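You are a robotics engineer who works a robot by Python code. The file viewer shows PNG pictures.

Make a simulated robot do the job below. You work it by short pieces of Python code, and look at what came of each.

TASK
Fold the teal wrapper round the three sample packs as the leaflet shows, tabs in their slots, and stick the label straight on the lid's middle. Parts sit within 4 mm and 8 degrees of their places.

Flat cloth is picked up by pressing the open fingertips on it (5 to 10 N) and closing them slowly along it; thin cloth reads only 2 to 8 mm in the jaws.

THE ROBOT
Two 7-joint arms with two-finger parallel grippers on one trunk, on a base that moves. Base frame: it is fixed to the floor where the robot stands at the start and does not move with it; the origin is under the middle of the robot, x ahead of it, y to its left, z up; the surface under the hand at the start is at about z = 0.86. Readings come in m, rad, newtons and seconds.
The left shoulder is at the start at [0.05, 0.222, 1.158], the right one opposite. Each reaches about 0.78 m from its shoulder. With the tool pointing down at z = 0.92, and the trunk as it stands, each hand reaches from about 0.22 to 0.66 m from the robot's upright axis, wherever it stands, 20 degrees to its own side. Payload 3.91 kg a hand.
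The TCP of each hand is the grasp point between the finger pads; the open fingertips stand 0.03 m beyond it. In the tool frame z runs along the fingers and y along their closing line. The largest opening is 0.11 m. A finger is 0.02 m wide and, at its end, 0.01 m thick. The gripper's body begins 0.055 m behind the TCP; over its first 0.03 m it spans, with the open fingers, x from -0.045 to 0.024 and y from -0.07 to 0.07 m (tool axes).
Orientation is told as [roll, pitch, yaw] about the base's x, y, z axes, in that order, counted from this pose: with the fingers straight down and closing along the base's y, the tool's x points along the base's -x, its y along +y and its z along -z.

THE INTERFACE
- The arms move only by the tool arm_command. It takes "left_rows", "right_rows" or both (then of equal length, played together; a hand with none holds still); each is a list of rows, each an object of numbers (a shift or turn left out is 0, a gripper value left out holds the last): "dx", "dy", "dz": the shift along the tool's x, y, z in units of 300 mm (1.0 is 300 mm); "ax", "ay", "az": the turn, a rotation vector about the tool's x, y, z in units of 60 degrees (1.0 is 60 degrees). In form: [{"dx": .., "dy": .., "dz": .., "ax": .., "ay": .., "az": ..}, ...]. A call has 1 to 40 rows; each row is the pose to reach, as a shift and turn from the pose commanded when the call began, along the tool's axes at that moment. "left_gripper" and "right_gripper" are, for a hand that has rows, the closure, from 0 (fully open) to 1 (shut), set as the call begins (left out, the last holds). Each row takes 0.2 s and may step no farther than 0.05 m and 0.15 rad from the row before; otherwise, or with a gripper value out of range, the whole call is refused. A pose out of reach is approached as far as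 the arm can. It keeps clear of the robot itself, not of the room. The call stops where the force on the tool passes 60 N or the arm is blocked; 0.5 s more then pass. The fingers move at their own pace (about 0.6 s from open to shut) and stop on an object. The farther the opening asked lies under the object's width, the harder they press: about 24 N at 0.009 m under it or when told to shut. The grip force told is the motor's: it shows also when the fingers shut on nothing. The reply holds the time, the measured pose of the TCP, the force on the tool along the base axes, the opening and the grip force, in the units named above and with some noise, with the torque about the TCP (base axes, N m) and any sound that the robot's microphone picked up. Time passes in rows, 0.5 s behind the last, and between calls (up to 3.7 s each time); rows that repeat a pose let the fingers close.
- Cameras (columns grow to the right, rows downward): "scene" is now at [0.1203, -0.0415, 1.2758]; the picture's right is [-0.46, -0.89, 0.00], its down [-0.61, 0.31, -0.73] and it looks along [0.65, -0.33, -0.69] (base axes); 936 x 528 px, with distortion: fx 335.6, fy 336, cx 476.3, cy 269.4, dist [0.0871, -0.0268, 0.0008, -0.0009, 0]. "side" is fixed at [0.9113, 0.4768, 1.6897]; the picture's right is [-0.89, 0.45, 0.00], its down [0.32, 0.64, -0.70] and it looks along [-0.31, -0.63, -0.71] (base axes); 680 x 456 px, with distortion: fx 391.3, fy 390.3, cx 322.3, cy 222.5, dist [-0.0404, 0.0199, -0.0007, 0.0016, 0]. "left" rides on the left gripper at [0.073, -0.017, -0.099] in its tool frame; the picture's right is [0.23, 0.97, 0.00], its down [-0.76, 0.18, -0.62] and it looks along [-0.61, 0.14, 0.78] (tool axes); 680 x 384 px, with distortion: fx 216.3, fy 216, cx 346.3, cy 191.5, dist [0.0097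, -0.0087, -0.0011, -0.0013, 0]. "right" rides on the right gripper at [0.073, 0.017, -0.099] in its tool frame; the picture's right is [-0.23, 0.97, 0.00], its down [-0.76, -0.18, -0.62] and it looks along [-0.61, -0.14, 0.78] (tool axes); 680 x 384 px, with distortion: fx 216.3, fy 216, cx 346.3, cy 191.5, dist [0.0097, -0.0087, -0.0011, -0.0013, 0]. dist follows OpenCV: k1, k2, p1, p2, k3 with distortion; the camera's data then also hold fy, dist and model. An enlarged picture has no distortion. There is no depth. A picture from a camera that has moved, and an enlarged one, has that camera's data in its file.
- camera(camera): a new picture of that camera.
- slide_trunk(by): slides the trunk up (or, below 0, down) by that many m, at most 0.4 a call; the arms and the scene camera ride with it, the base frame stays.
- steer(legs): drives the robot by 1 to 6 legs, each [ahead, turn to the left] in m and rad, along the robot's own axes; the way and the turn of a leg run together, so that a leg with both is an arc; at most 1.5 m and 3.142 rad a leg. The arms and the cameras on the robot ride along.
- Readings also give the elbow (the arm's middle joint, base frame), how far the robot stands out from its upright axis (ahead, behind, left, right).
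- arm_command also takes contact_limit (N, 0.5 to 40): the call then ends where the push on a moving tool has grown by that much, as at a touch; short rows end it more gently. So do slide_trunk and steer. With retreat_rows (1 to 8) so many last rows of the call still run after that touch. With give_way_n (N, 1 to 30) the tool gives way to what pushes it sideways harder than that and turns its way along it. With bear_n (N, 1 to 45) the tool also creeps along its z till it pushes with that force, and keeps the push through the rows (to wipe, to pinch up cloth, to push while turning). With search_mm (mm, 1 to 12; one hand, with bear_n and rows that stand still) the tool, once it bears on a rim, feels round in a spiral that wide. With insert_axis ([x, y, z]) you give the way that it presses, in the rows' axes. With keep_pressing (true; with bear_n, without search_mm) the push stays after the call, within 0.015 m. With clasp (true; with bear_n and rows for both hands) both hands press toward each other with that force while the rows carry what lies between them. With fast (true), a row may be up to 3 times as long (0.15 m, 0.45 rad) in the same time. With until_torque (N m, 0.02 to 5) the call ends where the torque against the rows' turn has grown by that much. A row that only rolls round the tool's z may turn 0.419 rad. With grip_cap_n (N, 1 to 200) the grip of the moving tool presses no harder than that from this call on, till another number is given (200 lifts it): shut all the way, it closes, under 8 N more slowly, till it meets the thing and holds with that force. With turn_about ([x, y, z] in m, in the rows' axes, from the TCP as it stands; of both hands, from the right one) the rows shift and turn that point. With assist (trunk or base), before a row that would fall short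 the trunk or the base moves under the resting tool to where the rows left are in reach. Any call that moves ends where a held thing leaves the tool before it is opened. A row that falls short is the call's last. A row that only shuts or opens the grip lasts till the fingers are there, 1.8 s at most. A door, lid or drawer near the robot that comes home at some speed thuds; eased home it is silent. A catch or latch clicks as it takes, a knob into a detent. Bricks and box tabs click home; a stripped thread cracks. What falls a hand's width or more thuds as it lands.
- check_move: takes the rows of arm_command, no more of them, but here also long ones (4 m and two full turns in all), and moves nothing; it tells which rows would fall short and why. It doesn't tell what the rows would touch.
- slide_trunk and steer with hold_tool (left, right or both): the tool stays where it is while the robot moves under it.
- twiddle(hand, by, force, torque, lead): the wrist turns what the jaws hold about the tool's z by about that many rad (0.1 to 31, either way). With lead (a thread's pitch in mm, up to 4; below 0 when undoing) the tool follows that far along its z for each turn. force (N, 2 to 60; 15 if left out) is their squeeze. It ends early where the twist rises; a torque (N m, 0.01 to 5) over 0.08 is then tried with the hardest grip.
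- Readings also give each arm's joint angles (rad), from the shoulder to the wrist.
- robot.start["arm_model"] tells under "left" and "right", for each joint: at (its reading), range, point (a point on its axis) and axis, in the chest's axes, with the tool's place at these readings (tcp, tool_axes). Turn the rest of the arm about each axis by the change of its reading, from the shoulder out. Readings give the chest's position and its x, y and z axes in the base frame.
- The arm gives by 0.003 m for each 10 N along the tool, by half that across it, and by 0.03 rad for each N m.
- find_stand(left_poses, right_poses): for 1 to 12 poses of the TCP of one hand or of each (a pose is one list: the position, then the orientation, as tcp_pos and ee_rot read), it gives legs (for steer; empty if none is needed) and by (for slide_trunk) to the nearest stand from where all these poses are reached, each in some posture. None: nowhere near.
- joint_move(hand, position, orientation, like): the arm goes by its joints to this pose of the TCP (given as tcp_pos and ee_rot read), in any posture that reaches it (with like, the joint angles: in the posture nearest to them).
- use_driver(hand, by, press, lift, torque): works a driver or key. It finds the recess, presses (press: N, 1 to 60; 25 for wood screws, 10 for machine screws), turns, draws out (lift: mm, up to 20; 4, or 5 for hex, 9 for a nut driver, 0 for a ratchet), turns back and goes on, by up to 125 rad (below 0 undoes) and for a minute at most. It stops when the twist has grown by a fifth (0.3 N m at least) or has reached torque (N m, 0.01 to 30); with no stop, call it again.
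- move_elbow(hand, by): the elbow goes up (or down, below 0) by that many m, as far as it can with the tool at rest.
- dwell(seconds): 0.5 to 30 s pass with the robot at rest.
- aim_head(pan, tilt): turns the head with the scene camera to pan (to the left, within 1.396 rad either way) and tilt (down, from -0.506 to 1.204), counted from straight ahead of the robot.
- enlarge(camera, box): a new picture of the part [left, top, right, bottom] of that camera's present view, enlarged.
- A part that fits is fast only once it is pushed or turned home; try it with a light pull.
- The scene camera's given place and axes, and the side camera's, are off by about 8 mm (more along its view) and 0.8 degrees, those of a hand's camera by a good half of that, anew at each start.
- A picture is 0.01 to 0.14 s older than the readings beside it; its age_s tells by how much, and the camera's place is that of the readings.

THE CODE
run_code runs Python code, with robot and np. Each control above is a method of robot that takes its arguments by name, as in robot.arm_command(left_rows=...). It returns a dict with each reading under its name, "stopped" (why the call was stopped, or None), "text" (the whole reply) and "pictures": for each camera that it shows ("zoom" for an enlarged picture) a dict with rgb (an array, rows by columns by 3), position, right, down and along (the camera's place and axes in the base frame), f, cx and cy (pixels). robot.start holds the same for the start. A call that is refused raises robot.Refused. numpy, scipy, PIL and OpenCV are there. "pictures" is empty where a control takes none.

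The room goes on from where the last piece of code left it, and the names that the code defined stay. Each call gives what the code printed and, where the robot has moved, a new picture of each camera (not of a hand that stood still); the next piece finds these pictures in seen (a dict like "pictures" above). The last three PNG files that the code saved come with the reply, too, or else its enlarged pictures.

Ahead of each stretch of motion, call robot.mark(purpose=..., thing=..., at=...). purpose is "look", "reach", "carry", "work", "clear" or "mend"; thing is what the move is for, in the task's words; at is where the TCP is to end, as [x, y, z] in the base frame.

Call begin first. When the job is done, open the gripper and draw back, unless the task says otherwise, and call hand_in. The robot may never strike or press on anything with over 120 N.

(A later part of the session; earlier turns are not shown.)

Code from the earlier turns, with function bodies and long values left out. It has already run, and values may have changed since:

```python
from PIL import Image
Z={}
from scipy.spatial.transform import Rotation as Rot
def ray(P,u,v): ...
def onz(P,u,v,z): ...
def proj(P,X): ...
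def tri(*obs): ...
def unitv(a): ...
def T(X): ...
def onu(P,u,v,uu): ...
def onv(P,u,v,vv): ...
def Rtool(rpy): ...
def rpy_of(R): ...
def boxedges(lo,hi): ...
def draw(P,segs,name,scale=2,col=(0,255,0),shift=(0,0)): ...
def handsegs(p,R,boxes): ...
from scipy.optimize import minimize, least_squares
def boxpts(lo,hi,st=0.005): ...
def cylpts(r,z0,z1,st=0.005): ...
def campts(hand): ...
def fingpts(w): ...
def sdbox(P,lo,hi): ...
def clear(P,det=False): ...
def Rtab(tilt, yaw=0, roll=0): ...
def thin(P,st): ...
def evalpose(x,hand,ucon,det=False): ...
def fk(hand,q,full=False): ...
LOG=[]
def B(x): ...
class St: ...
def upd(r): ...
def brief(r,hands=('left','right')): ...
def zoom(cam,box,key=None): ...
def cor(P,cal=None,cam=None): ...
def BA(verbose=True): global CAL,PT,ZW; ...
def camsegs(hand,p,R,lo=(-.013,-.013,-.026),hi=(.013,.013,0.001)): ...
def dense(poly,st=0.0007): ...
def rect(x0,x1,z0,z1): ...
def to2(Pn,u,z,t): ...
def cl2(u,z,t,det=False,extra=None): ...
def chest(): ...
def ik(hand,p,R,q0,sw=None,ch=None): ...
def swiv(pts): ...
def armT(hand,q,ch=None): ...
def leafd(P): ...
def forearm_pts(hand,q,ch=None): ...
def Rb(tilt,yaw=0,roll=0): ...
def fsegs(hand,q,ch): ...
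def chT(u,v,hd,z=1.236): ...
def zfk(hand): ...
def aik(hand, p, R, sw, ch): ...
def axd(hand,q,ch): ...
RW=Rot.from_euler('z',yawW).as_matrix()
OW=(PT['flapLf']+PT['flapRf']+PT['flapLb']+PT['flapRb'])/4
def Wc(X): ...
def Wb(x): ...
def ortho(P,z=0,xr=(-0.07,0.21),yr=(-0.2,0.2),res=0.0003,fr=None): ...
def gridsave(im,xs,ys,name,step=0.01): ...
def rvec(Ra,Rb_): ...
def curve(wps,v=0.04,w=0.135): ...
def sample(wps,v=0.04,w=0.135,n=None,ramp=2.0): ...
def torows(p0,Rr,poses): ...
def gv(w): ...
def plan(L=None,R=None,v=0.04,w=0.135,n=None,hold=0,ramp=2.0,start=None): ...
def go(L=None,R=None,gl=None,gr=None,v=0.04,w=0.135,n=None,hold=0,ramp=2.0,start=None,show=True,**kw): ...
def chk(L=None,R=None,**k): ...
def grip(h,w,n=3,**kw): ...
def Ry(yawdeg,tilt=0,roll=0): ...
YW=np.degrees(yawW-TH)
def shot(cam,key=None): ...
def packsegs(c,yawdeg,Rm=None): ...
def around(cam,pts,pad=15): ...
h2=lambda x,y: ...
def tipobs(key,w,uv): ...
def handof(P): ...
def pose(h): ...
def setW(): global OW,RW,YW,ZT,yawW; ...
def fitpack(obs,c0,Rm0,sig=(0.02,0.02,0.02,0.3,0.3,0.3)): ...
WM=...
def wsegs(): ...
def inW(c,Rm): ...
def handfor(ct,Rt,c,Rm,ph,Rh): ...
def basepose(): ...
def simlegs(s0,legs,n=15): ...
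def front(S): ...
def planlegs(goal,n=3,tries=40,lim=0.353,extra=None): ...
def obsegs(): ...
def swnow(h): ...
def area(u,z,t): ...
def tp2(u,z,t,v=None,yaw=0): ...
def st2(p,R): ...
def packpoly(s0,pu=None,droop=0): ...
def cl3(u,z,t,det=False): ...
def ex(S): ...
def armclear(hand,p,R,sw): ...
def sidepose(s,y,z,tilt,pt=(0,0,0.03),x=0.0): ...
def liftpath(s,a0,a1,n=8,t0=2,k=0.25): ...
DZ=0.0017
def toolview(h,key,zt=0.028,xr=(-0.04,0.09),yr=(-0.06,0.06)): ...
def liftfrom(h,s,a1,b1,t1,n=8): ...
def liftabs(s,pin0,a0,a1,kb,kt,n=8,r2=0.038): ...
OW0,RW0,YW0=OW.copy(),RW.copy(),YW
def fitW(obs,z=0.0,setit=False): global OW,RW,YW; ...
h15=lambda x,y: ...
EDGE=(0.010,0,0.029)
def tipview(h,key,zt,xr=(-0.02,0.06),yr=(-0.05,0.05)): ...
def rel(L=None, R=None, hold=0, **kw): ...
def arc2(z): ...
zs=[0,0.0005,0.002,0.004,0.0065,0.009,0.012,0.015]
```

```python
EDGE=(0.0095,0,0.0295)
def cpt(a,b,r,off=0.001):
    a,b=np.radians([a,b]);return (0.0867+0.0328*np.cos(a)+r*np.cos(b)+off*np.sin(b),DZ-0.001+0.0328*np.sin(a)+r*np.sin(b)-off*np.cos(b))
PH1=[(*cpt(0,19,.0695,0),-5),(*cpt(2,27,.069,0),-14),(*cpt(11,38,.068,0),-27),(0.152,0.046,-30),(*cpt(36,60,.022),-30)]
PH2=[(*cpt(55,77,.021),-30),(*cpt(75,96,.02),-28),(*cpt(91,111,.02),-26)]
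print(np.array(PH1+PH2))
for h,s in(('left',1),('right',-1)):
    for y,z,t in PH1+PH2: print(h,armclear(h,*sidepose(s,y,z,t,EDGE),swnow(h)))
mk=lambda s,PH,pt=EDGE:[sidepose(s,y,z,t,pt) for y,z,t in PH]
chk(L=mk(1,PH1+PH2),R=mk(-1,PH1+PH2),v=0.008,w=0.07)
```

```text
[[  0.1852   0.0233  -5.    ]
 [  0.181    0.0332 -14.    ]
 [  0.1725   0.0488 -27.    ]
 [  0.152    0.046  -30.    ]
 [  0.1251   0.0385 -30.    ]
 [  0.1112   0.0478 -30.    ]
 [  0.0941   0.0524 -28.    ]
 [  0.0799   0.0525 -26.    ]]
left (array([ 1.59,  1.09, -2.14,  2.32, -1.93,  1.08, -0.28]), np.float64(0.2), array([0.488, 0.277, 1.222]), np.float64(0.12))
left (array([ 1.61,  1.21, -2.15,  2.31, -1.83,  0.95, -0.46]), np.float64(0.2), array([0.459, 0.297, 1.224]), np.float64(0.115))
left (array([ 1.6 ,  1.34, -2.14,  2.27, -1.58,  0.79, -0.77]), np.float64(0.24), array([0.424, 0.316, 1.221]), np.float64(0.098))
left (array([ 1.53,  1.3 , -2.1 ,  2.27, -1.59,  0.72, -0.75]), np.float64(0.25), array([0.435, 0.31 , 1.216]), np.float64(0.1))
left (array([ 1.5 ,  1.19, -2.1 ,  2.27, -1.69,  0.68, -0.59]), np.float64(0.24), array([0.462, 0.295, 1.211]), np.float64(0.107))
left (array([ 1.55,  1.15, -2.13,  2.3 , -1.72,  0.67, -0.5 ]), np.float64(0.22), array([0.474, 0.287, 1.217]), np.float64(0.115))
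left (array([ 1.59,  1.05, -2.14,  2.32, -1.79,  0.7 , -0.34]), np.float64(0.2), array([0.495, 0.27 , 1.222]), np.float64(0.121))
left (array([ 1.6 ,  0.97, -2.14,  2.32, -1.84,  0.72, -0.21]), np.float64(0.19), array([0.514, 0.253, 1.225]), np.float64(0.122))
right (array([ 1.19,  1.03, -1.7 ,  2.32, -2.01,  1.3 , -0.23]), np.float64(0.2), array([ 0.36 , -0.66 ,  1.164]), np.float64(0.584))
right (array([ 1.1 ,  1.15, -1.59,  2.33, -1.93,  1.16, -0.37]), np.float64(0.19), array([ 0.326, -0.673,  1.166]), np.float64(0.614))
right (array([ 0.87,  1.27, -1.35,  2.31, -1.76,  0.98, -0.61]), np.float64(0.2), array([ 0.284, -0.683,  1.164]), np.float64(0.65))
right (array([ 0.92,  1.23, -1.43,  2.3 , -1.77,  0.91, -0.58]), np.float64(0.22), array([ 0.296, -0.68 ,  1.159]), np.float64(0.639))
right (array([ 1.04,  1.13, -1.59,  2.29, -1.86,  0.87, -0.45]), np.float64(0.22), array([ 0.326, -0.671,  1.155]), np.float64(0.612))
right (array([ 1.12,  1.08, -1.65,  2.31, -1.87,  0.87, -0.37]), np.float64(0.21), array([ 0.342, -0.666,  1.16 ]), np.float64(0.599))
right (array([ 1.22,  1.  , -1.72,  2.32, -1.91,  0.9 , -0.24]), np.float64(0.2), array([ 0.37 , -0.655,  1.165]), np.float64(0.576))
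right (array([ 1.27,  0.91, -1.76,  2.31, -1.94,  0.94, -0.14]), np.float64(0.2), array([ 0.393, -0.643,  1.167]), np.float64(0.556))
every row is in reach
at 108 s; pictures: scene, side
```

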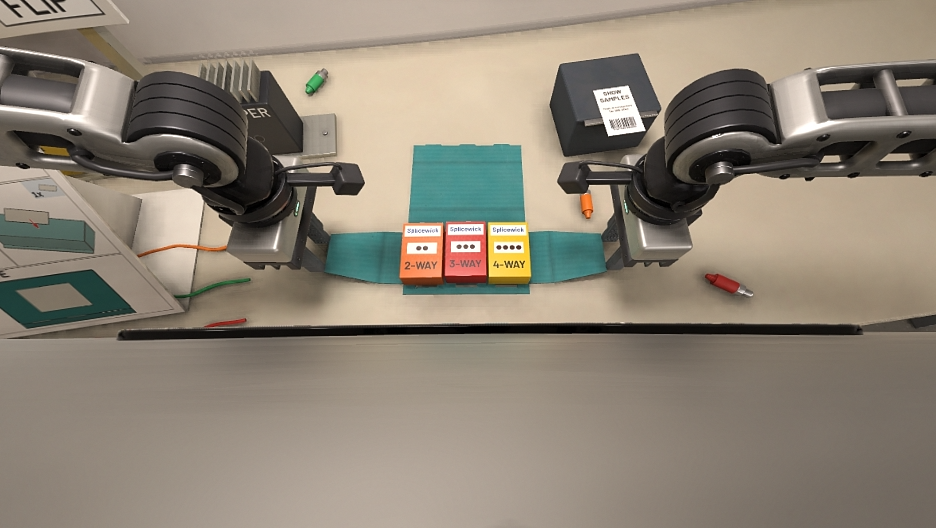

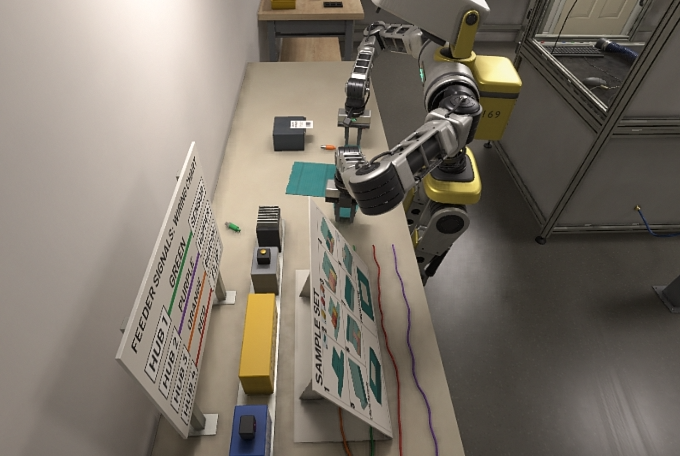

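```python
XS={1:-0.002,-1:0.001}
mk=lambda s,PH,pt=EDGE:[sidepose(s,y,z,t,pt,XS[s]) for y,z,t in PH]
def meanF(r): print({h:(RW.T@r[h+'_mean force']).round(2) for h in('left','right') if h+'_mean force' in r})
r=go(L=mk(1,PH1),R=mk(-1,PH1),v=0.008,w=0.07,hold=2);meanF(r)
zoom('scene',[300,150,640,320],'C8');zoom('side',[295,125,405,235],'S8')
```

```text
t 111.4 stopped: None
left T [ 0.5279 -0.0463  0.9192] rot [0.0, 0.53, 0.986] F [0.3, -0.1, -1.0] M [-0.02, -0.02, 0.01] w 0.0303 gf 0.0 elb [0.4667 0.2936 1.2167]
right T [ 0.4865 -0.3381  0.9197] rot [0.001, 0.533, -2.151] F [-0.4, -0.6, -0.7] M [-0.01, 0.03, 0.01] w 0.0305 gf 0.0 elb [ 0.3273 -0.6696  1.1631]
  > left joints allow a turn about the tool's z of: [2.443, -3.491]
  > right joints allow a turn about the tool's z of: [3.491, -2.618]
  > stops so far: 1
  err mm [ 0.  -1.5  0.1] deg [-0.37  0.05 -0.26] q [1.506, 1.182, -2.131, 2.269, -1.703, 0.654, -0.59]
  err mm [ 0.5  0.5 -0.5] deg [ 0.46 -0.1  -0.1 ] q [1.093, 1.129, -1.665, 2.281, -1.855, 0.826, -0.447]
{'left': array([0.09, 0.8 , 0.  ]), 'right': array([ 0.2 , -0.48, -0.26])}
at 111 s; pictures: scene, right, left, side, 370_zoom.png, 371_zoom.png
```

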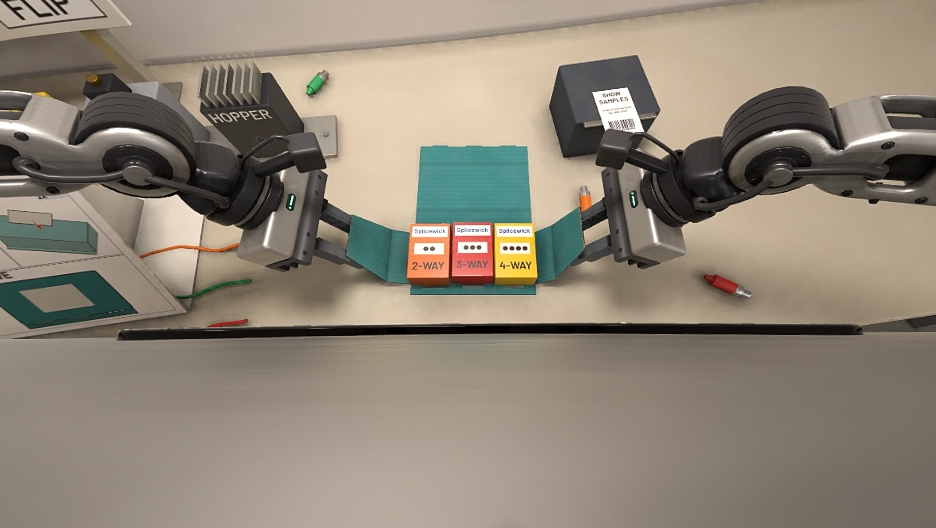

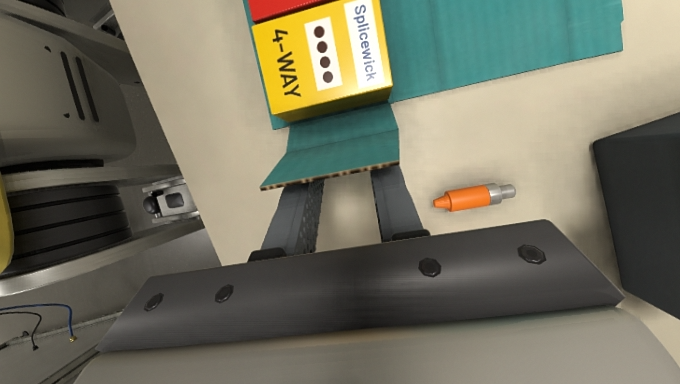

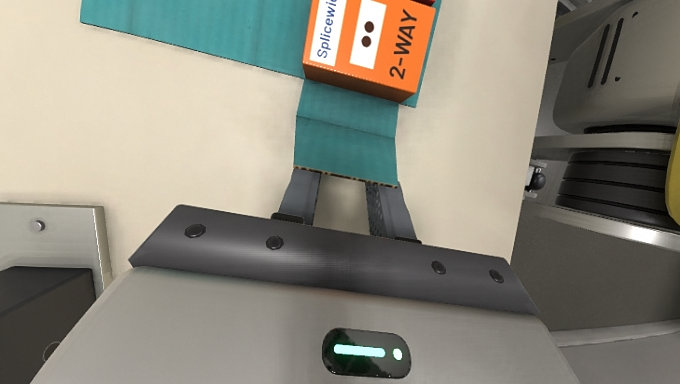

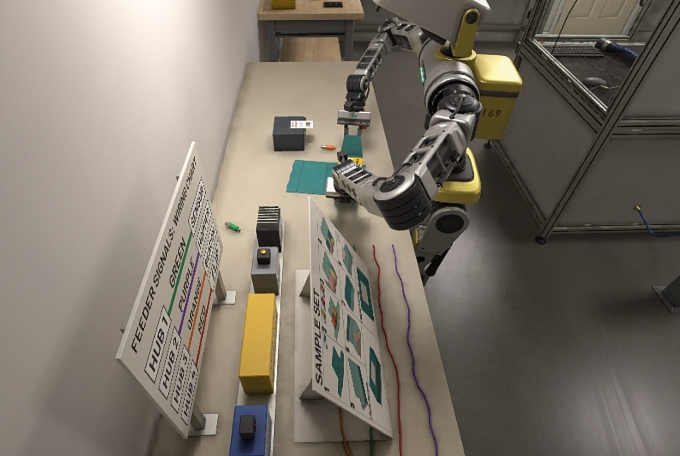

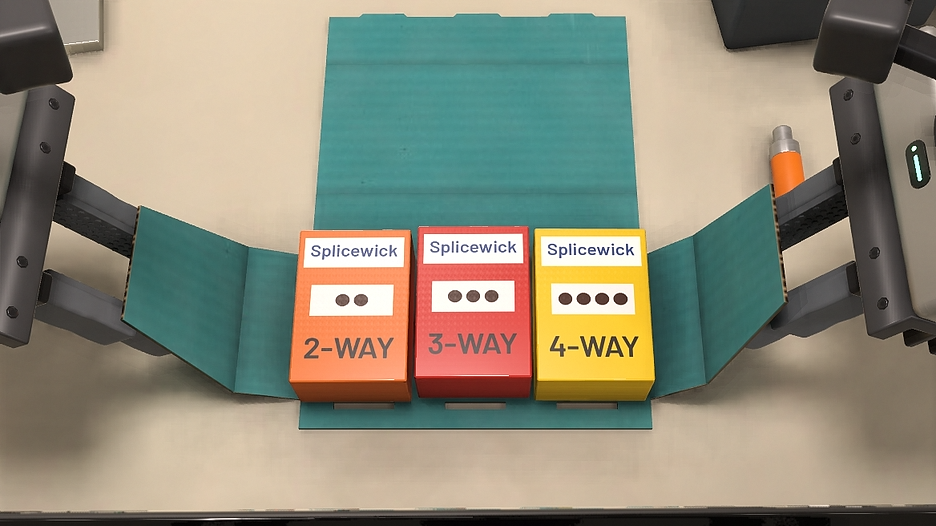

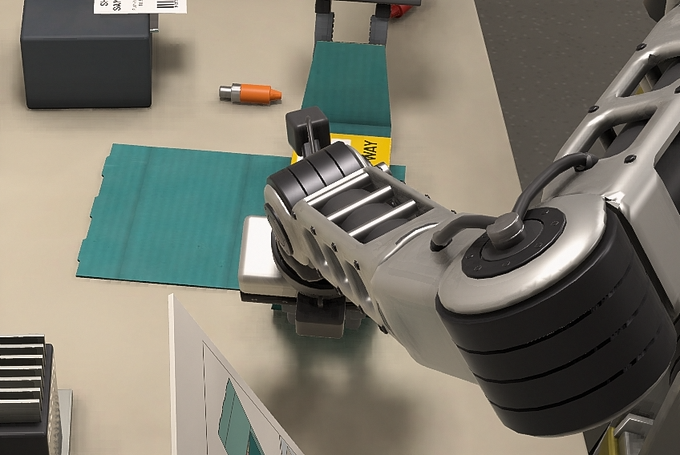

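```python
def model(ang):
    # inner-surface corner points in the wrapper's frame; ang: aL,cL,aR,cR (wall, flap crease), k1,k2,k3 (back, lid, front crease), degrees
    aL,cL,aR,cR,k1,k2,k3=np.radians(ang);M={n:np.array([*WM[n],0.]) for n in('frontL','frontR','notchL','notchR')}
    for nm,s,a,c in(('L',1,aL,cL),('R',-1,aR,cR)):
        h1=np.array([0.0867,-0.001]);h2_=h1+0.0328*np.array([np.cos(a),np.sin(a)]);b=a+c;t=h2_+0.0698*np.array([np.cos(b),np.sin(b)])
        m=(a+b)/2;h2i=h2_+0.001*np.array([-np.sin(m),np.cos(m)]);ti=t+0.001*np.array([-np.sin(b),np.cos(b)]);h2o=2*h2_-h2i;to=2*t-ti
        for e,sx in(('b',1),('f',-1)):
            M['r'+nm+e]=np.array([sx*.0395,s*h1[0],0]);M['c'+nm+e]=np.array([sx*.0395,s*h2i[0],h2i[1]]);M['t'+nm+e]=np.array([sx*.028,s*ti[0],ti[1]])
            M['c'+nm+e+'o']=np.array([sx*.0395,s*h2o[0],h2o[1]]);M['t'+nm+e+'o']=np.array([sx*.028,s*to[0],to[1]])
    p=np.array([0.0426,-0.001]);A=np.cumsum([k1,k2,k3]);
    for nm,s in(('L',1),('R',-1)): M['k0'+nm]=np.array([p[0],s*.0866,0])
    for i,(L_,a) in enumerate(zip((.0354,.0855,.0328),A)):
        p=p+L_*np.array([np.cos(a),np.sin(a)]);m=(a+A[min(i+1,2)])/2;n_=0.001*np.array([-np.sin(m),np.cos(m)])
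        for nm,s in(('L',1),('R',-1)):
            M[f'k{i+1}{nm}']=np.array([(p+n_)[0],s*.0866,(p+n_)[1]]);M[f'k{i+1}{nm}o']=np.array([(p-n_)[0],s*.0866,(p-n_)[1]])
    M['lidL'],M['lidR']=M['k3L'],M['k3R'];return M
ANG=np.zeros(7);WP=np.array([*(RW0.T@(OW-OW0))[:2],np.radians(YW-YW0)])
def msegs(ang=None):
    M=model(ANG if ang is None else ang);ch=[['frontL','frontR'],['frontL','k0L','k1L','k2L','k3L','k3R','k2R','k1R','k0R','frontR'],['k0L','k0R'],['k1L','k1R'],['k2L','k2R']]
    for n in'LR': ch+=[[f'r{n}b',f'c{n}b',f't{n}b',f't{n}f',f'c{n}f',f'r{n}f'],[f'c{n}b',f'c{n}f']]
    s=[(Wb(M[a]),Wb(M[b])) for c in ch for a,b in zip(c,c[1:])]
    for y in(-.055,0,.055):
        q=rect(-.0448,-.0408,y-.015,y+.015);s+=[(Wb([*a,0]),Wb([*b,0])) for a,b in zip(q,q[1:]+q[:1])]
    return s
def fitall(obs,free=range(7),init=None,setit=True,wsig=0.05):
    global ANG,WP,OW,RW,YW
    free=list(free);a0=ANG.copy()
    if init: 
        for k,v in init.items(): a0[k]=v
    def un(x):
        a=a0.copy();a[free]=x[3:];return OW0+RW0@np.array([x[0],x[1],0]),RW0@Rot.from_euler('z',x[2]).as_matrix(),a
    def f(x):
        o,R,a=un(x);M=model(a)
        return np.concatenate([(proj(cor(Z[k]),np.array([M[n] for n in ob])@R.T+o)-np.array(list(ob.values()))).ravel() for k,ob in obs.items()]+[(x[3:]-a0[free])/100,(x[:3]-WP)/(wsig*np.array([1,1,10]))])
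    s=least_squares(f,np.concatenate([WP,a0[free]]),x_scale=[.001,.001,.01]+[1]*len(free));o,R,a=un(s.x)
    print('shift',(s.x[:2]*1e3).round(1),'yaw',np.degrees(s.x[2]).round(2),'ang',a.round(1),'res',s.fun[:-len(free)-3].round(1).tolist())
    if setit: OW,RW,ANG,WP=o,R,a,s.x[:3];YW=YW0+np.degrees(s.x[2])
fitall({'C8':dict(lidL=(330,18),lidR=(626,16),frontL=(299,429),frontR=(652,429),cLb=(249,247),cLf=(235,392),tLb=(141,206),tLf=(124,319),cRb=(693,236),cRf=(705,383),tRb=(771,184),tRf=(784,302))},free=range(4),init={0:20,1:30,2:40,3:30})
for h in('left','right'):
    p,R=pose(h);print(h,Wc(p+R@np.array(EDGE))*1e3)
```

```text
shift [ -0.7 -12.7] yaw -0.47 ang [21.2 40.5 46.6 27.5  0.   0.   0. ] res [-0.2, -0.5, 0.1, 0.8, -0.5, -0.5, 1.2, -0.4, 0.2, -0.3, -0.8, 0.1, 0.2, -0.7, -0.2, 0.8, -0.6, -0.8, 0.6, 0.9, -0.9, -0.3, 0.9, 0.4]
left [ -2.5571 132.3344  38.8094]
right [   2.1581 -115.4551   38.2205]
at 111 s; pictures: none, as the robot has not moved
```

```python
XS={1:-0.001,-1:0.001}
PL=[(*cpt(42,75,.024),-30),(*cpt(62,93,.02),-29),(*cpt(80,110,.018),-27),(*cpt(92,123,.018),-26)]
PR=[(*cpt(55,80,.016),-30),(*cpt(67,93,.017),-29),(*cpt(80,108,.018),-27),(*cpt(92,123,.018),-26)]
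print(np.array(PL),np.array(PR))
r=go(L=mk(1,PL),R=mk(-1,PR),v=0.007,w=0.07,hold=2);meanF(r)
zoom('scene',[340,135,620,305],'C8')
```

```text
[[  0.1183   0.0456 -30.    ]
 [  0.1021   0.0497 -29.    ]
 [  0.0872   0.0503 -27.    ]
 [  0.0766   0.0491 -26.    ]] [[  0.1093   0.0432 -30.    ]
 [  0.0996   0.0479 -29.    ]
 [  0.0878   0.0504 -27.    ]
 [  0.0766   0.0491 -26.    ]]
t 114.1 stopped: None
left T [ 0.5216 -0.1014  0.9309] rot [0.001, 0.457, 0.989] F [-0.9, -0.2, 1.9] M [0.04, 0.03, -0.03] w 0.0303 gf 0.1 elb [0.5197 0.247  1.2093]
right T [ 0.4924 -0.2971  0.931 ] rot [0.005, 0.456, -2.154] F [-0.5, 0.4, 0.4] M [-0.01, 0.0, 0.02] w 0.0305 gf 0.1 elb [ 0.3785 -0.647   1.1577]
  > left joints allow a turn about the tool's z of: [3.142, -3.316]
  > right joints allow a turn about the tool's z of: [3.316, -3.316]
  > stops so far: 1
  err mm [-0.3  0.6 -2.4] deg [-0.24  0.13  0.17] q [1.494, 0.946, -2.046, 2.3, -1.894, 0.761, -0.187]
  err mm [0.1 0.1 0.6] deg [-0.03 -0.11  0.08] q [1.162, 0.946, -1.674, 2.311, -1.969, 0.97, -0.18]
{'left': array([0.31, 0.36, 1.98]), 'right': array([ 0.02, -0.77,  0.89])}
at 114 s; pictures: scene, right, left, side, 382_zoom.png
```

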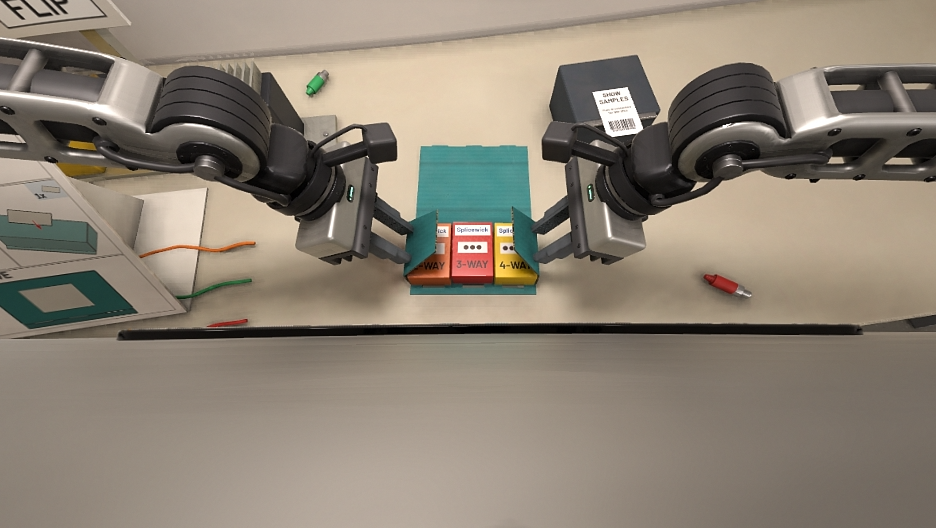

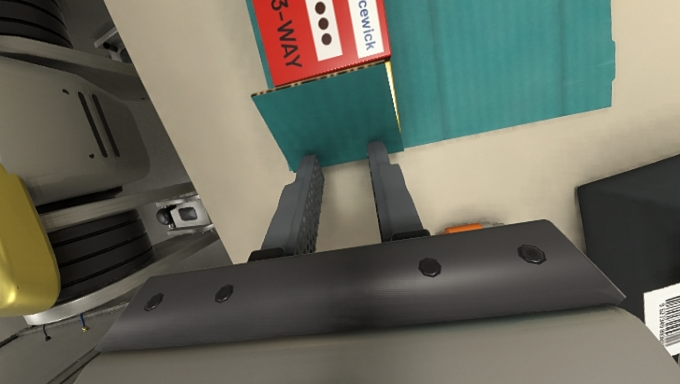

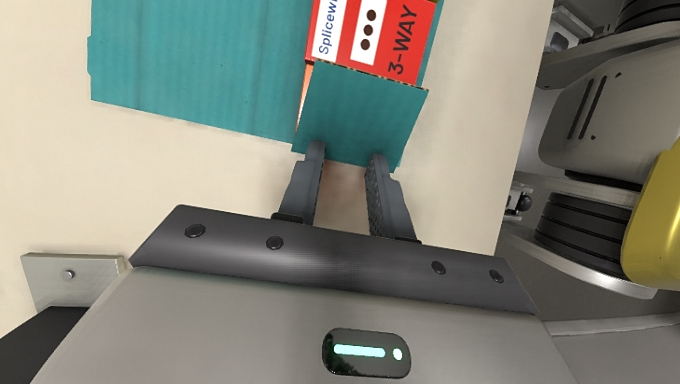

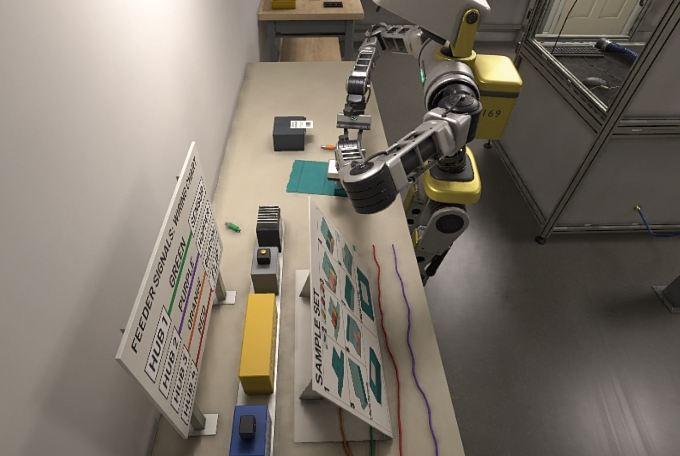

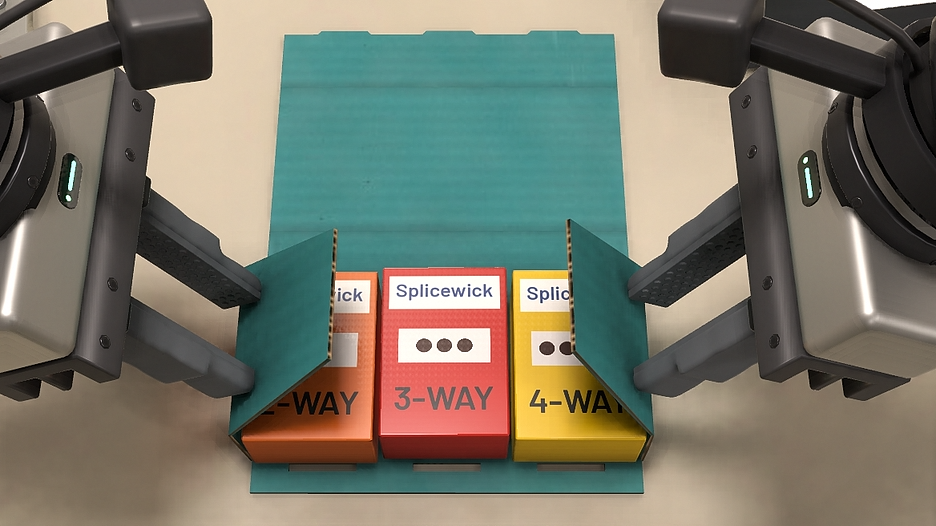

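```python
fitall({'C8':dict(lidL=(285,35),lidR=(614,34),frontL=(250,493),frontR=(643,493),cLfo=(229,433),tLbo=(332,230),tLfo=(327,358),cRfo=(654,434),tRbo=(571,219),tRfo=(577,353))},free=range(4),init={0:88,1:45,2:90,3:35})
TIPO=(-0.0095,0,0.03)
def inner_from_outer(y,z,t): t_=np.radians(-t);return (y-0.019*np.cos(t_),z+0.019*np.sin(t_),t)
P3=[(0.069,0.0485,-25),(0.058,0.0475,-24),inner_from_outer(0.066,0.0355+DZ,-23),inner_from_outer(0.061,0.0325+DZ,-23)]
print(np.array(P3));chk(L=mk(1,P3),R=mk(-1,P3),v=0.005)
robot.mark(purpose='work',thing="teal wrapper's side flaps",at=list(mk(-1,P3)[-1][0]))
r=go(L=mk(1,P3),R=mk(-1,P3),v=0.005,w=0.07,hold=3);meanF(r)
zoom('scene',[340,135,620,305],'C8')
```

```text
shift [ -0.6 -12.4] yaw -0.53 ang [85.4 46.3 91.6 31.1  0.   0.   0. ] res [-0.5, -0.1, 0.4, 0.3, -0.9, -0.8, 0.9, -0.4, -0.7, 2.5, 1.2, -1.9, -0.6, 0.4, 0.5, 1.8, -0.0, -0.0, -0.4, -1.9]
[[  0.069    0.0485 -25.    ]
 [  0.058    0.0475 -24.    ]
 [  0.0485   0.0446 -23.    ]
 [  0.0435   0.0416 -23.    ]]
every row is in reach
t 116.8 stopped: None
left T [ 0.5174 -0.1372  0.9276] rot [-0.004, 0.392, 0.985] F [-0.1, 0.9, 2.0] M [0.03, 0.04, -0.01] w 0.0306 gf 0.5 elb [0.5522 0.2047 1.2016]
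right T [ 0.4962 -0.2645  0.9257] rot [0.003, 0.406, -2.154] F [0.2, -0.6, 2.7] M [0.02, 0.0, 0.04] w 0.0303 gf 0.1 elb [ 0.415  -0.6166  1.1376]
  > left joints allow a turn about the tool's z of: [3.491, -3.142]
  > right joints allow a turn about the tool's z of: [3.84, -3.665]
  > stops so far: 1
  err mm [ 1.4 -0.8  1.6] deg [ 0.52 -0.25  0.1 ] q [1.47, 0.766, -1.998, 2.269, -1.967, 0.855, 0.002]
  err mm [-0.3 -0.3  0.8] deg [ 0.19 -0.12  0.09] q [1.154, 0.777, -1.67, 2.264, -2.04, 1.061, -0.04]
{'left': array([-0.16,  0.93,  1.74]), 'right': array([-0.01, -1.28,  2.1 ])}
at 117 s; pictures: scene, right, left, side, 394_zoom.png
```

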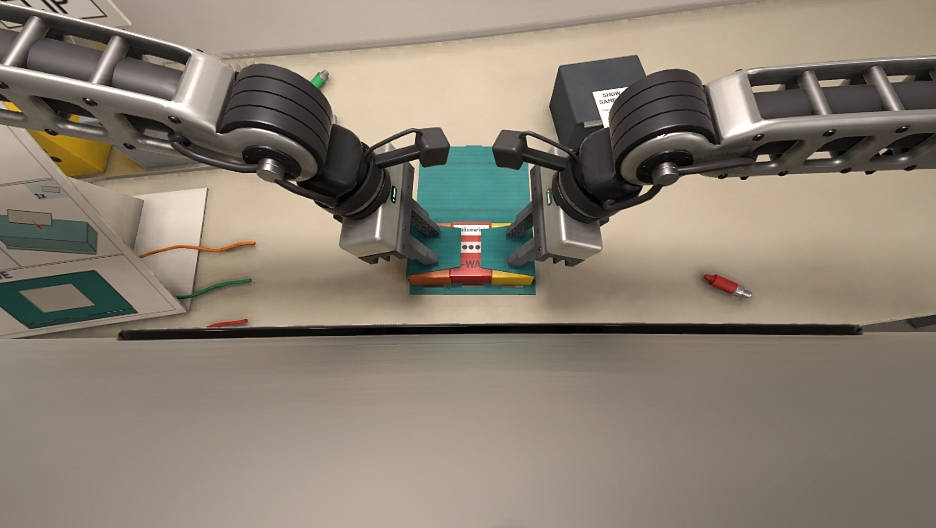

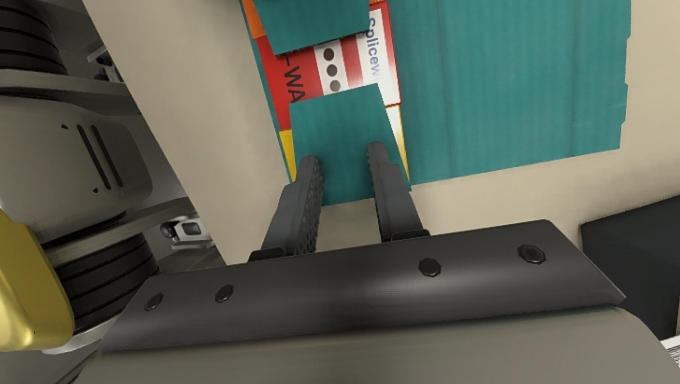

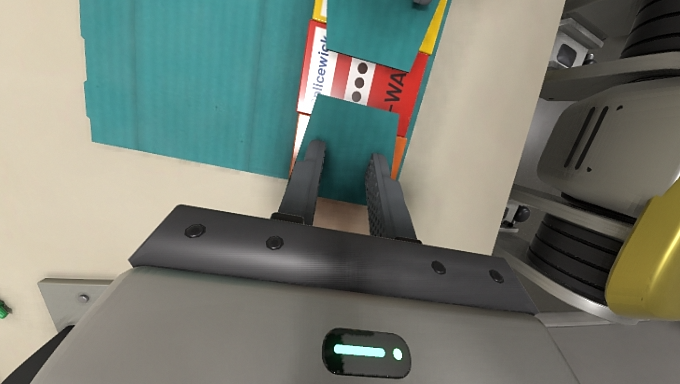

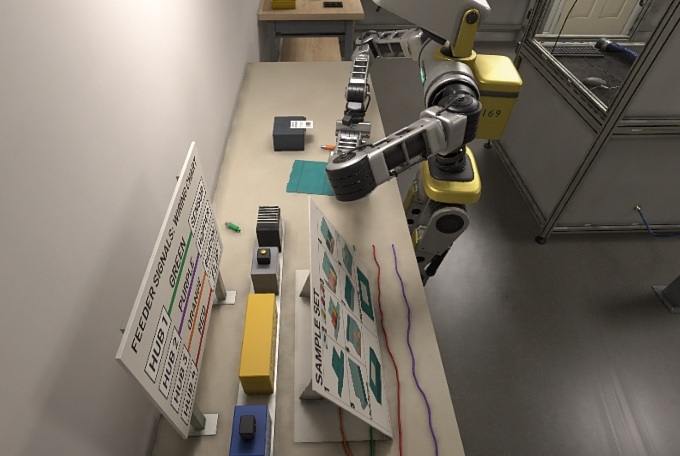

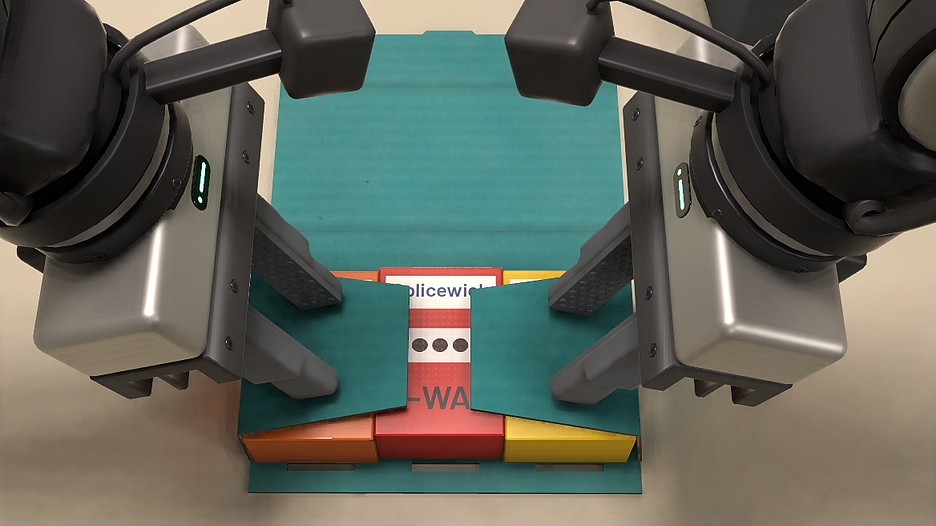

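```python
fitall({'C8':dict(frontL=(249,492),frontR=(641,493),tLbo=(410,286),tLfo=(406,405),tRbo=(471,290),tRfo=(471,409),cLfo=(238,434),cRfo=(640,436))},free=range(4),init={0:90,1:85,2:95,3:82})
P=zoom('scene',[395,225,550,305],'C10')
im,xs,ys=ortho(P,xr=(-0.06,-0.02),yr=(-0.1,0.1),res=0.00015);gridsave(im,xs,ys,'o1.png',0.005)
Image.fromarray(P['rgb']).save('c10.png')
```

```text
shift [ -0.5 -11.9] yaw -0.7 ang [ 92.9  83.8 100.2  79.3   0.    0.    0. ] res [-1.4, -0.6, 1.4, -0.0, -0.3, -0.4, 0.8, 0.3, -0.2, -0.0, -0.3, -0.0, -0.5, 0.3, 0.5, 0.1]
at 117 s; pictures: o1.png, c10.png
```

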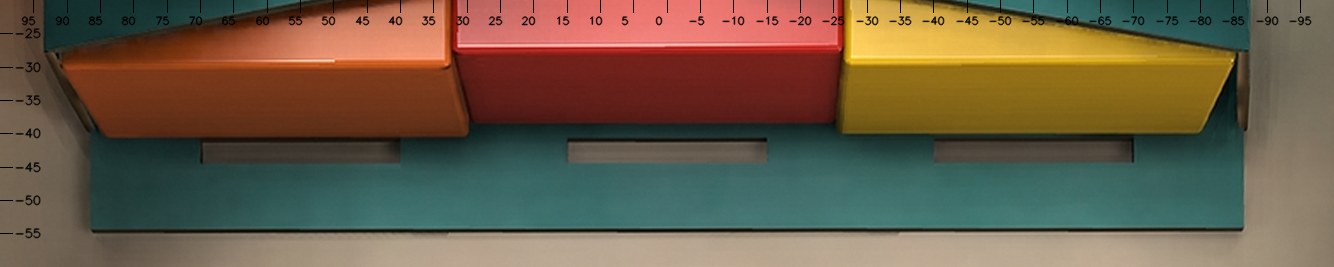

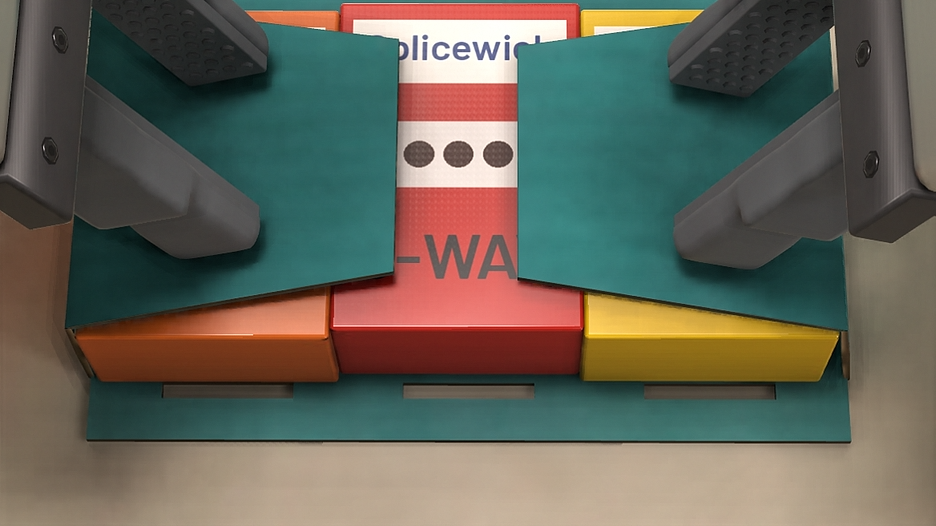

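```python
r=rel(L=[((0,0,-0.0012),),((0,-0.0006,-0.0022),),((0,-0.0018,-0.0022),),((0,-0.003,-0.0022),)],R=[((0,0,0),),((0,-0.0005,0),),((0,-0.0015,0),),((0,-0.0025,0),)],hold=2)
def frontview():
    P=zoom('scene',[395,225,550,305],'C10')
    im,xs,ys=ortho(P,xr=(-0.06,-0.02),yr=(-0.1,0.1),res=0.00015);gridsave(im,xs,ys,'o1.png',0.005)
    Image.fromarray(P['rgb']).save('c10.png')
frontview()
```

```text
t 118.1 stopped: None
left T [ 0.5183 -0.1397  0.9266] rot [-0.005, 0.391, 0.984] F [0.2, -0.1, 3.1] M [0.04, 0.03, -0.03] w 0.0306 gf 0.1 elb [0.5541 0.2008 1.1978]
right T [ 0.4962 -0.267   0.9266] rot [0.002, 0.408, -2.152] F [-0.1, -0.4, 1.6] M [0.0, 0.0, 0.0] w 0.0303 gf 0.0 elb [ 0.4127 -0.6188  1.1379]
  > left joints allow a turn about the tool's z of: [3.491, -3.142]
  > right joints allow a turn about the tool's z of: [3.84, -3.665]
  > stops so far: 1
left tip W [-0.4 47.2 38. ] meanF W [-1.17  1.12  2.37]
right tip W [ -0.  -55.5  39.1] meanF W [0.03 0.59 2.11]
at 118 s; pictures: scene, side, o1.png, c10.png
```

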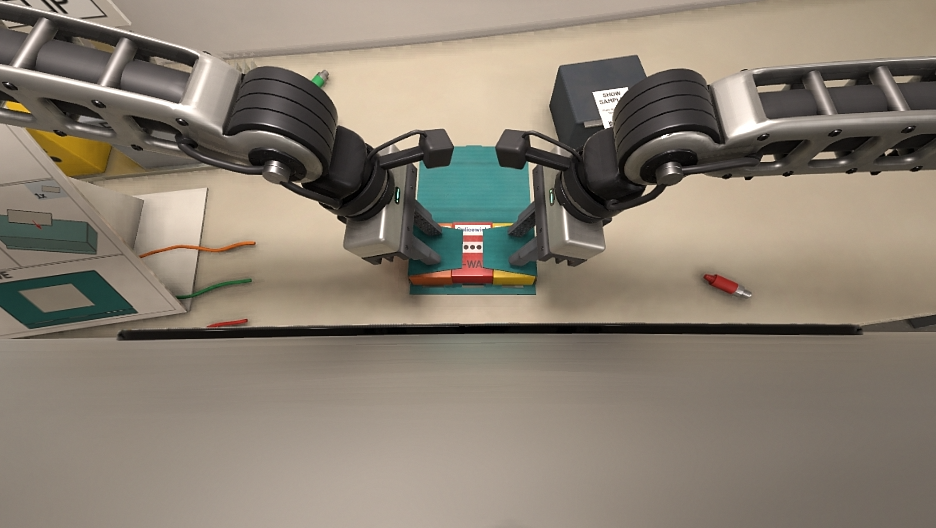

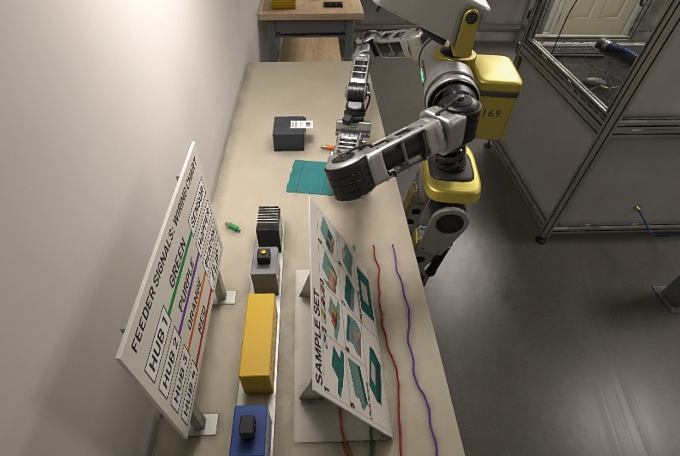

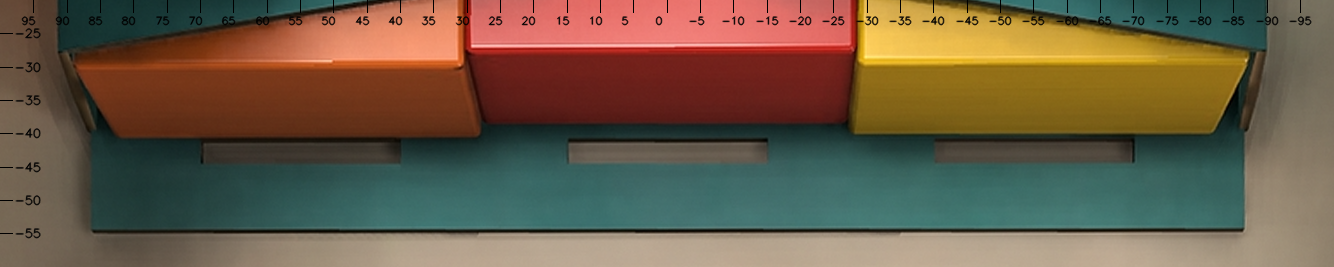

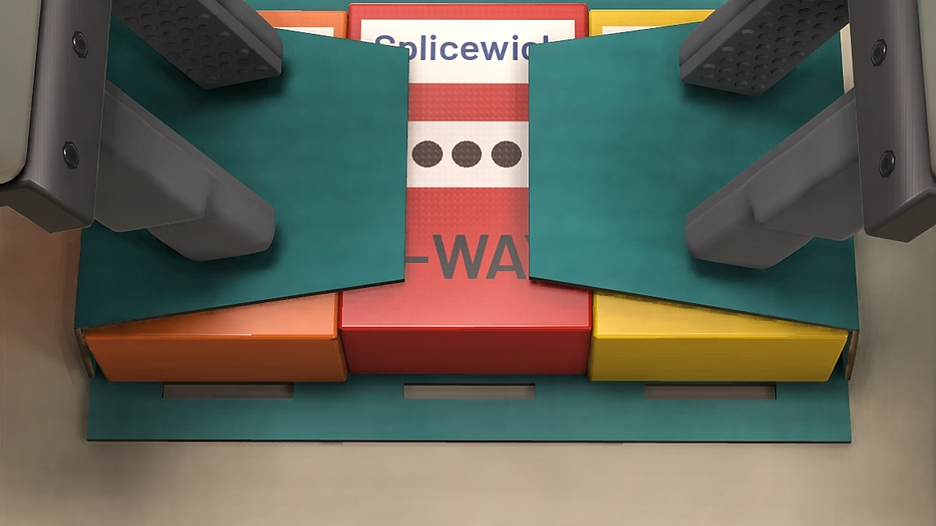

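```python
print(EDGE, DZ, ANG, OW, YW)
P=zoom('scene',[340,115,640,305],'D0');Image.fromarray(P['rgb']).save('d0.png')
P=shot('side');Image.fromarray(P['rgb']).resize((1360,912),Image.BICUBIC).save('d1.png')
P=shot('scene');Image.fromarray(P['rgb']).resize((1404,792),Image.BICUBIC).save('d2.png')
```

```text
(0.0095, 0, 0.0295) 0.0017 [ 92.8646  83.82   100.1561  79.3392   0.       0.       0.    ] [ 0.3755 -0.3955  0.8601] -8.805026377646488
at 118 s; pictures: d0.png, d1.png, d2.png
```

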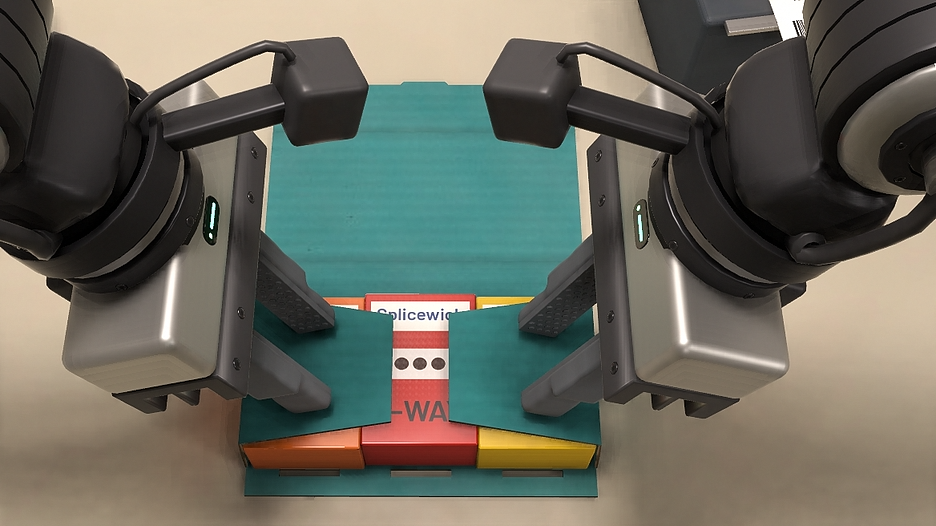

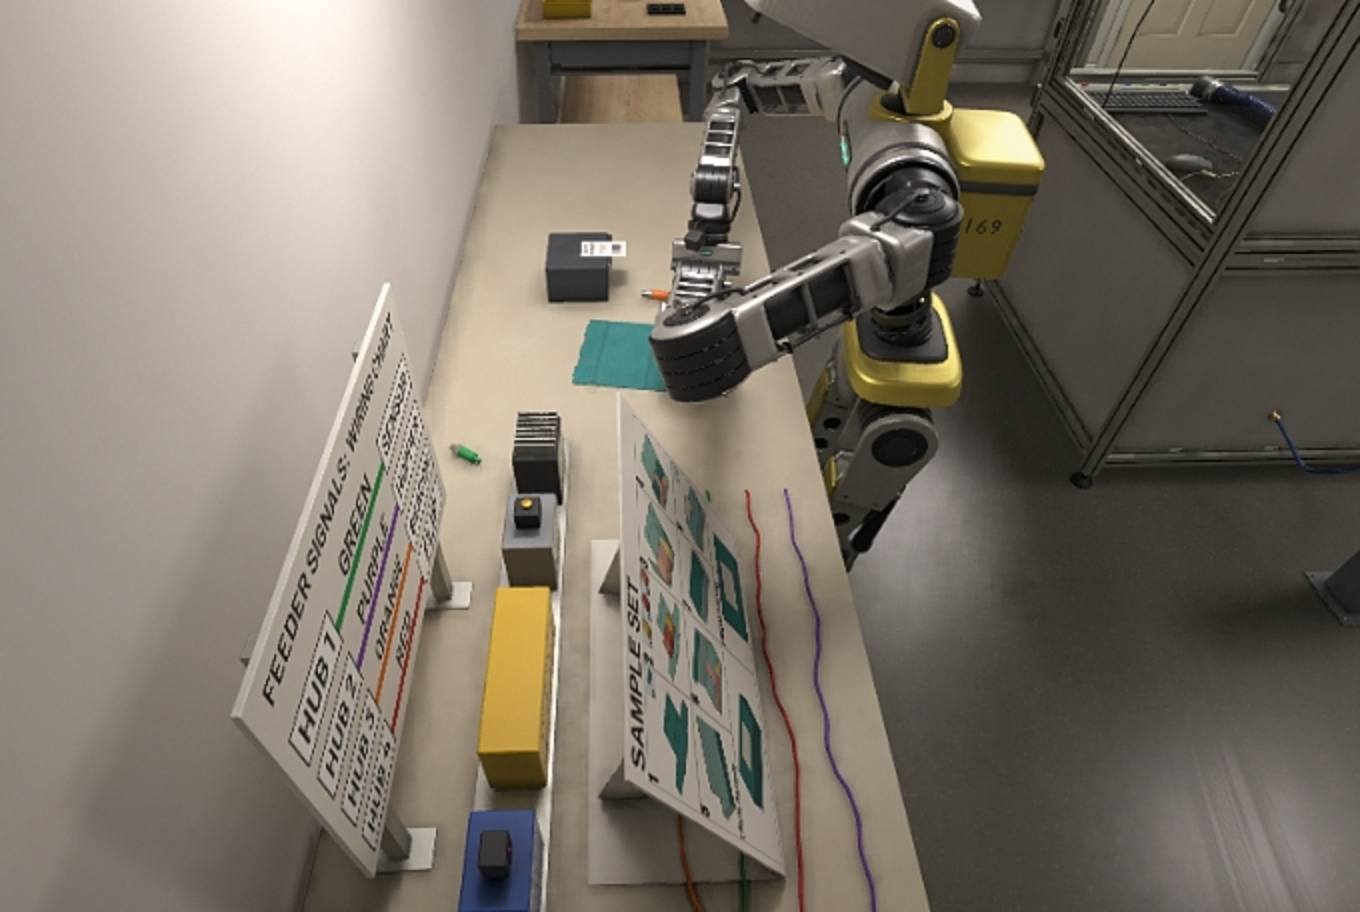

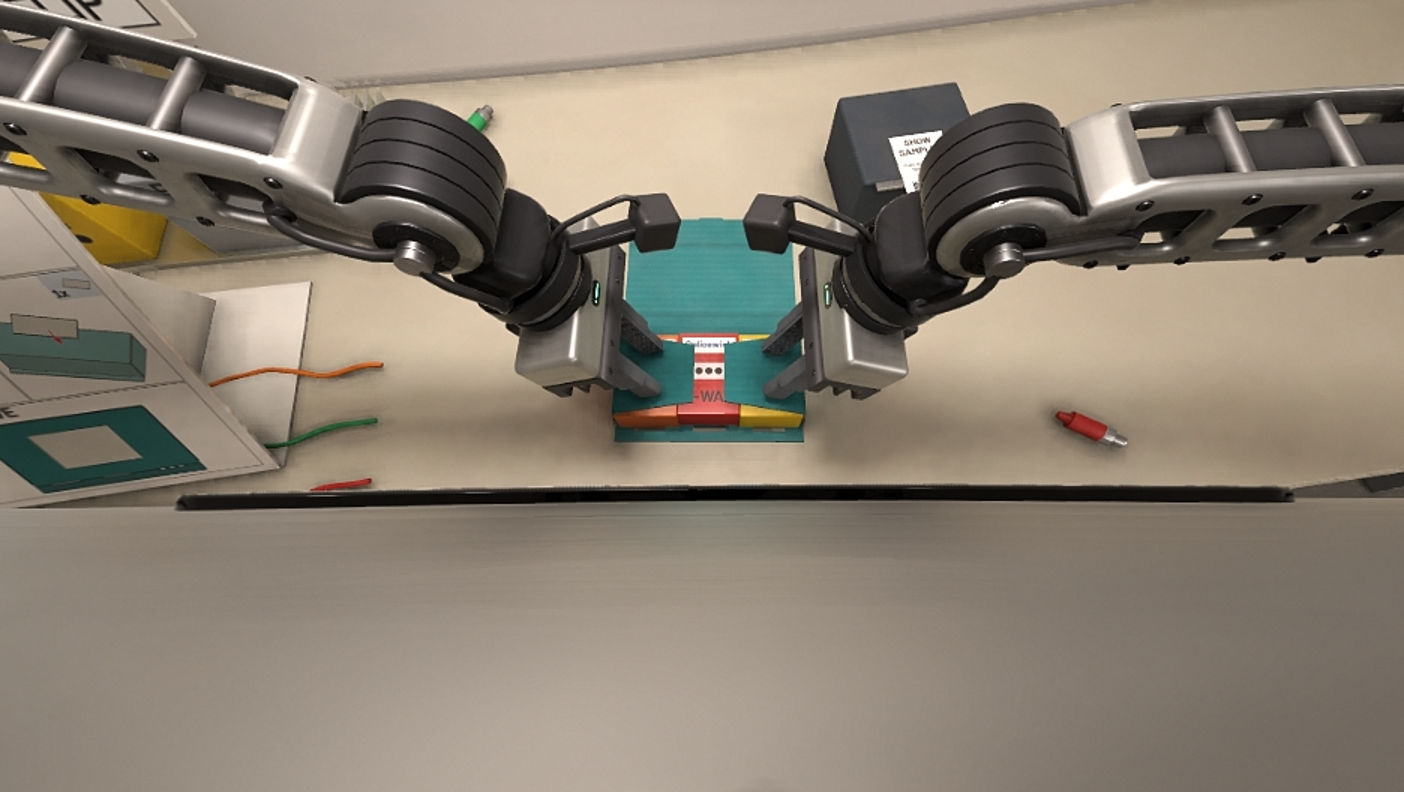

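View /tmp/leaf.png

```text
The path /tmp/leaf.png does not exist. Please provide a valid path.
```

```python
import os
print(os.getcwd())
Image.open('leaf.png').save('leaf2.png')
Image.fromarray(Z['LF']['rgb']).save('lf.png')
```

```text
/workdir/runs/start0
at 118 s; pictures: leaf2.png, lf.png
```

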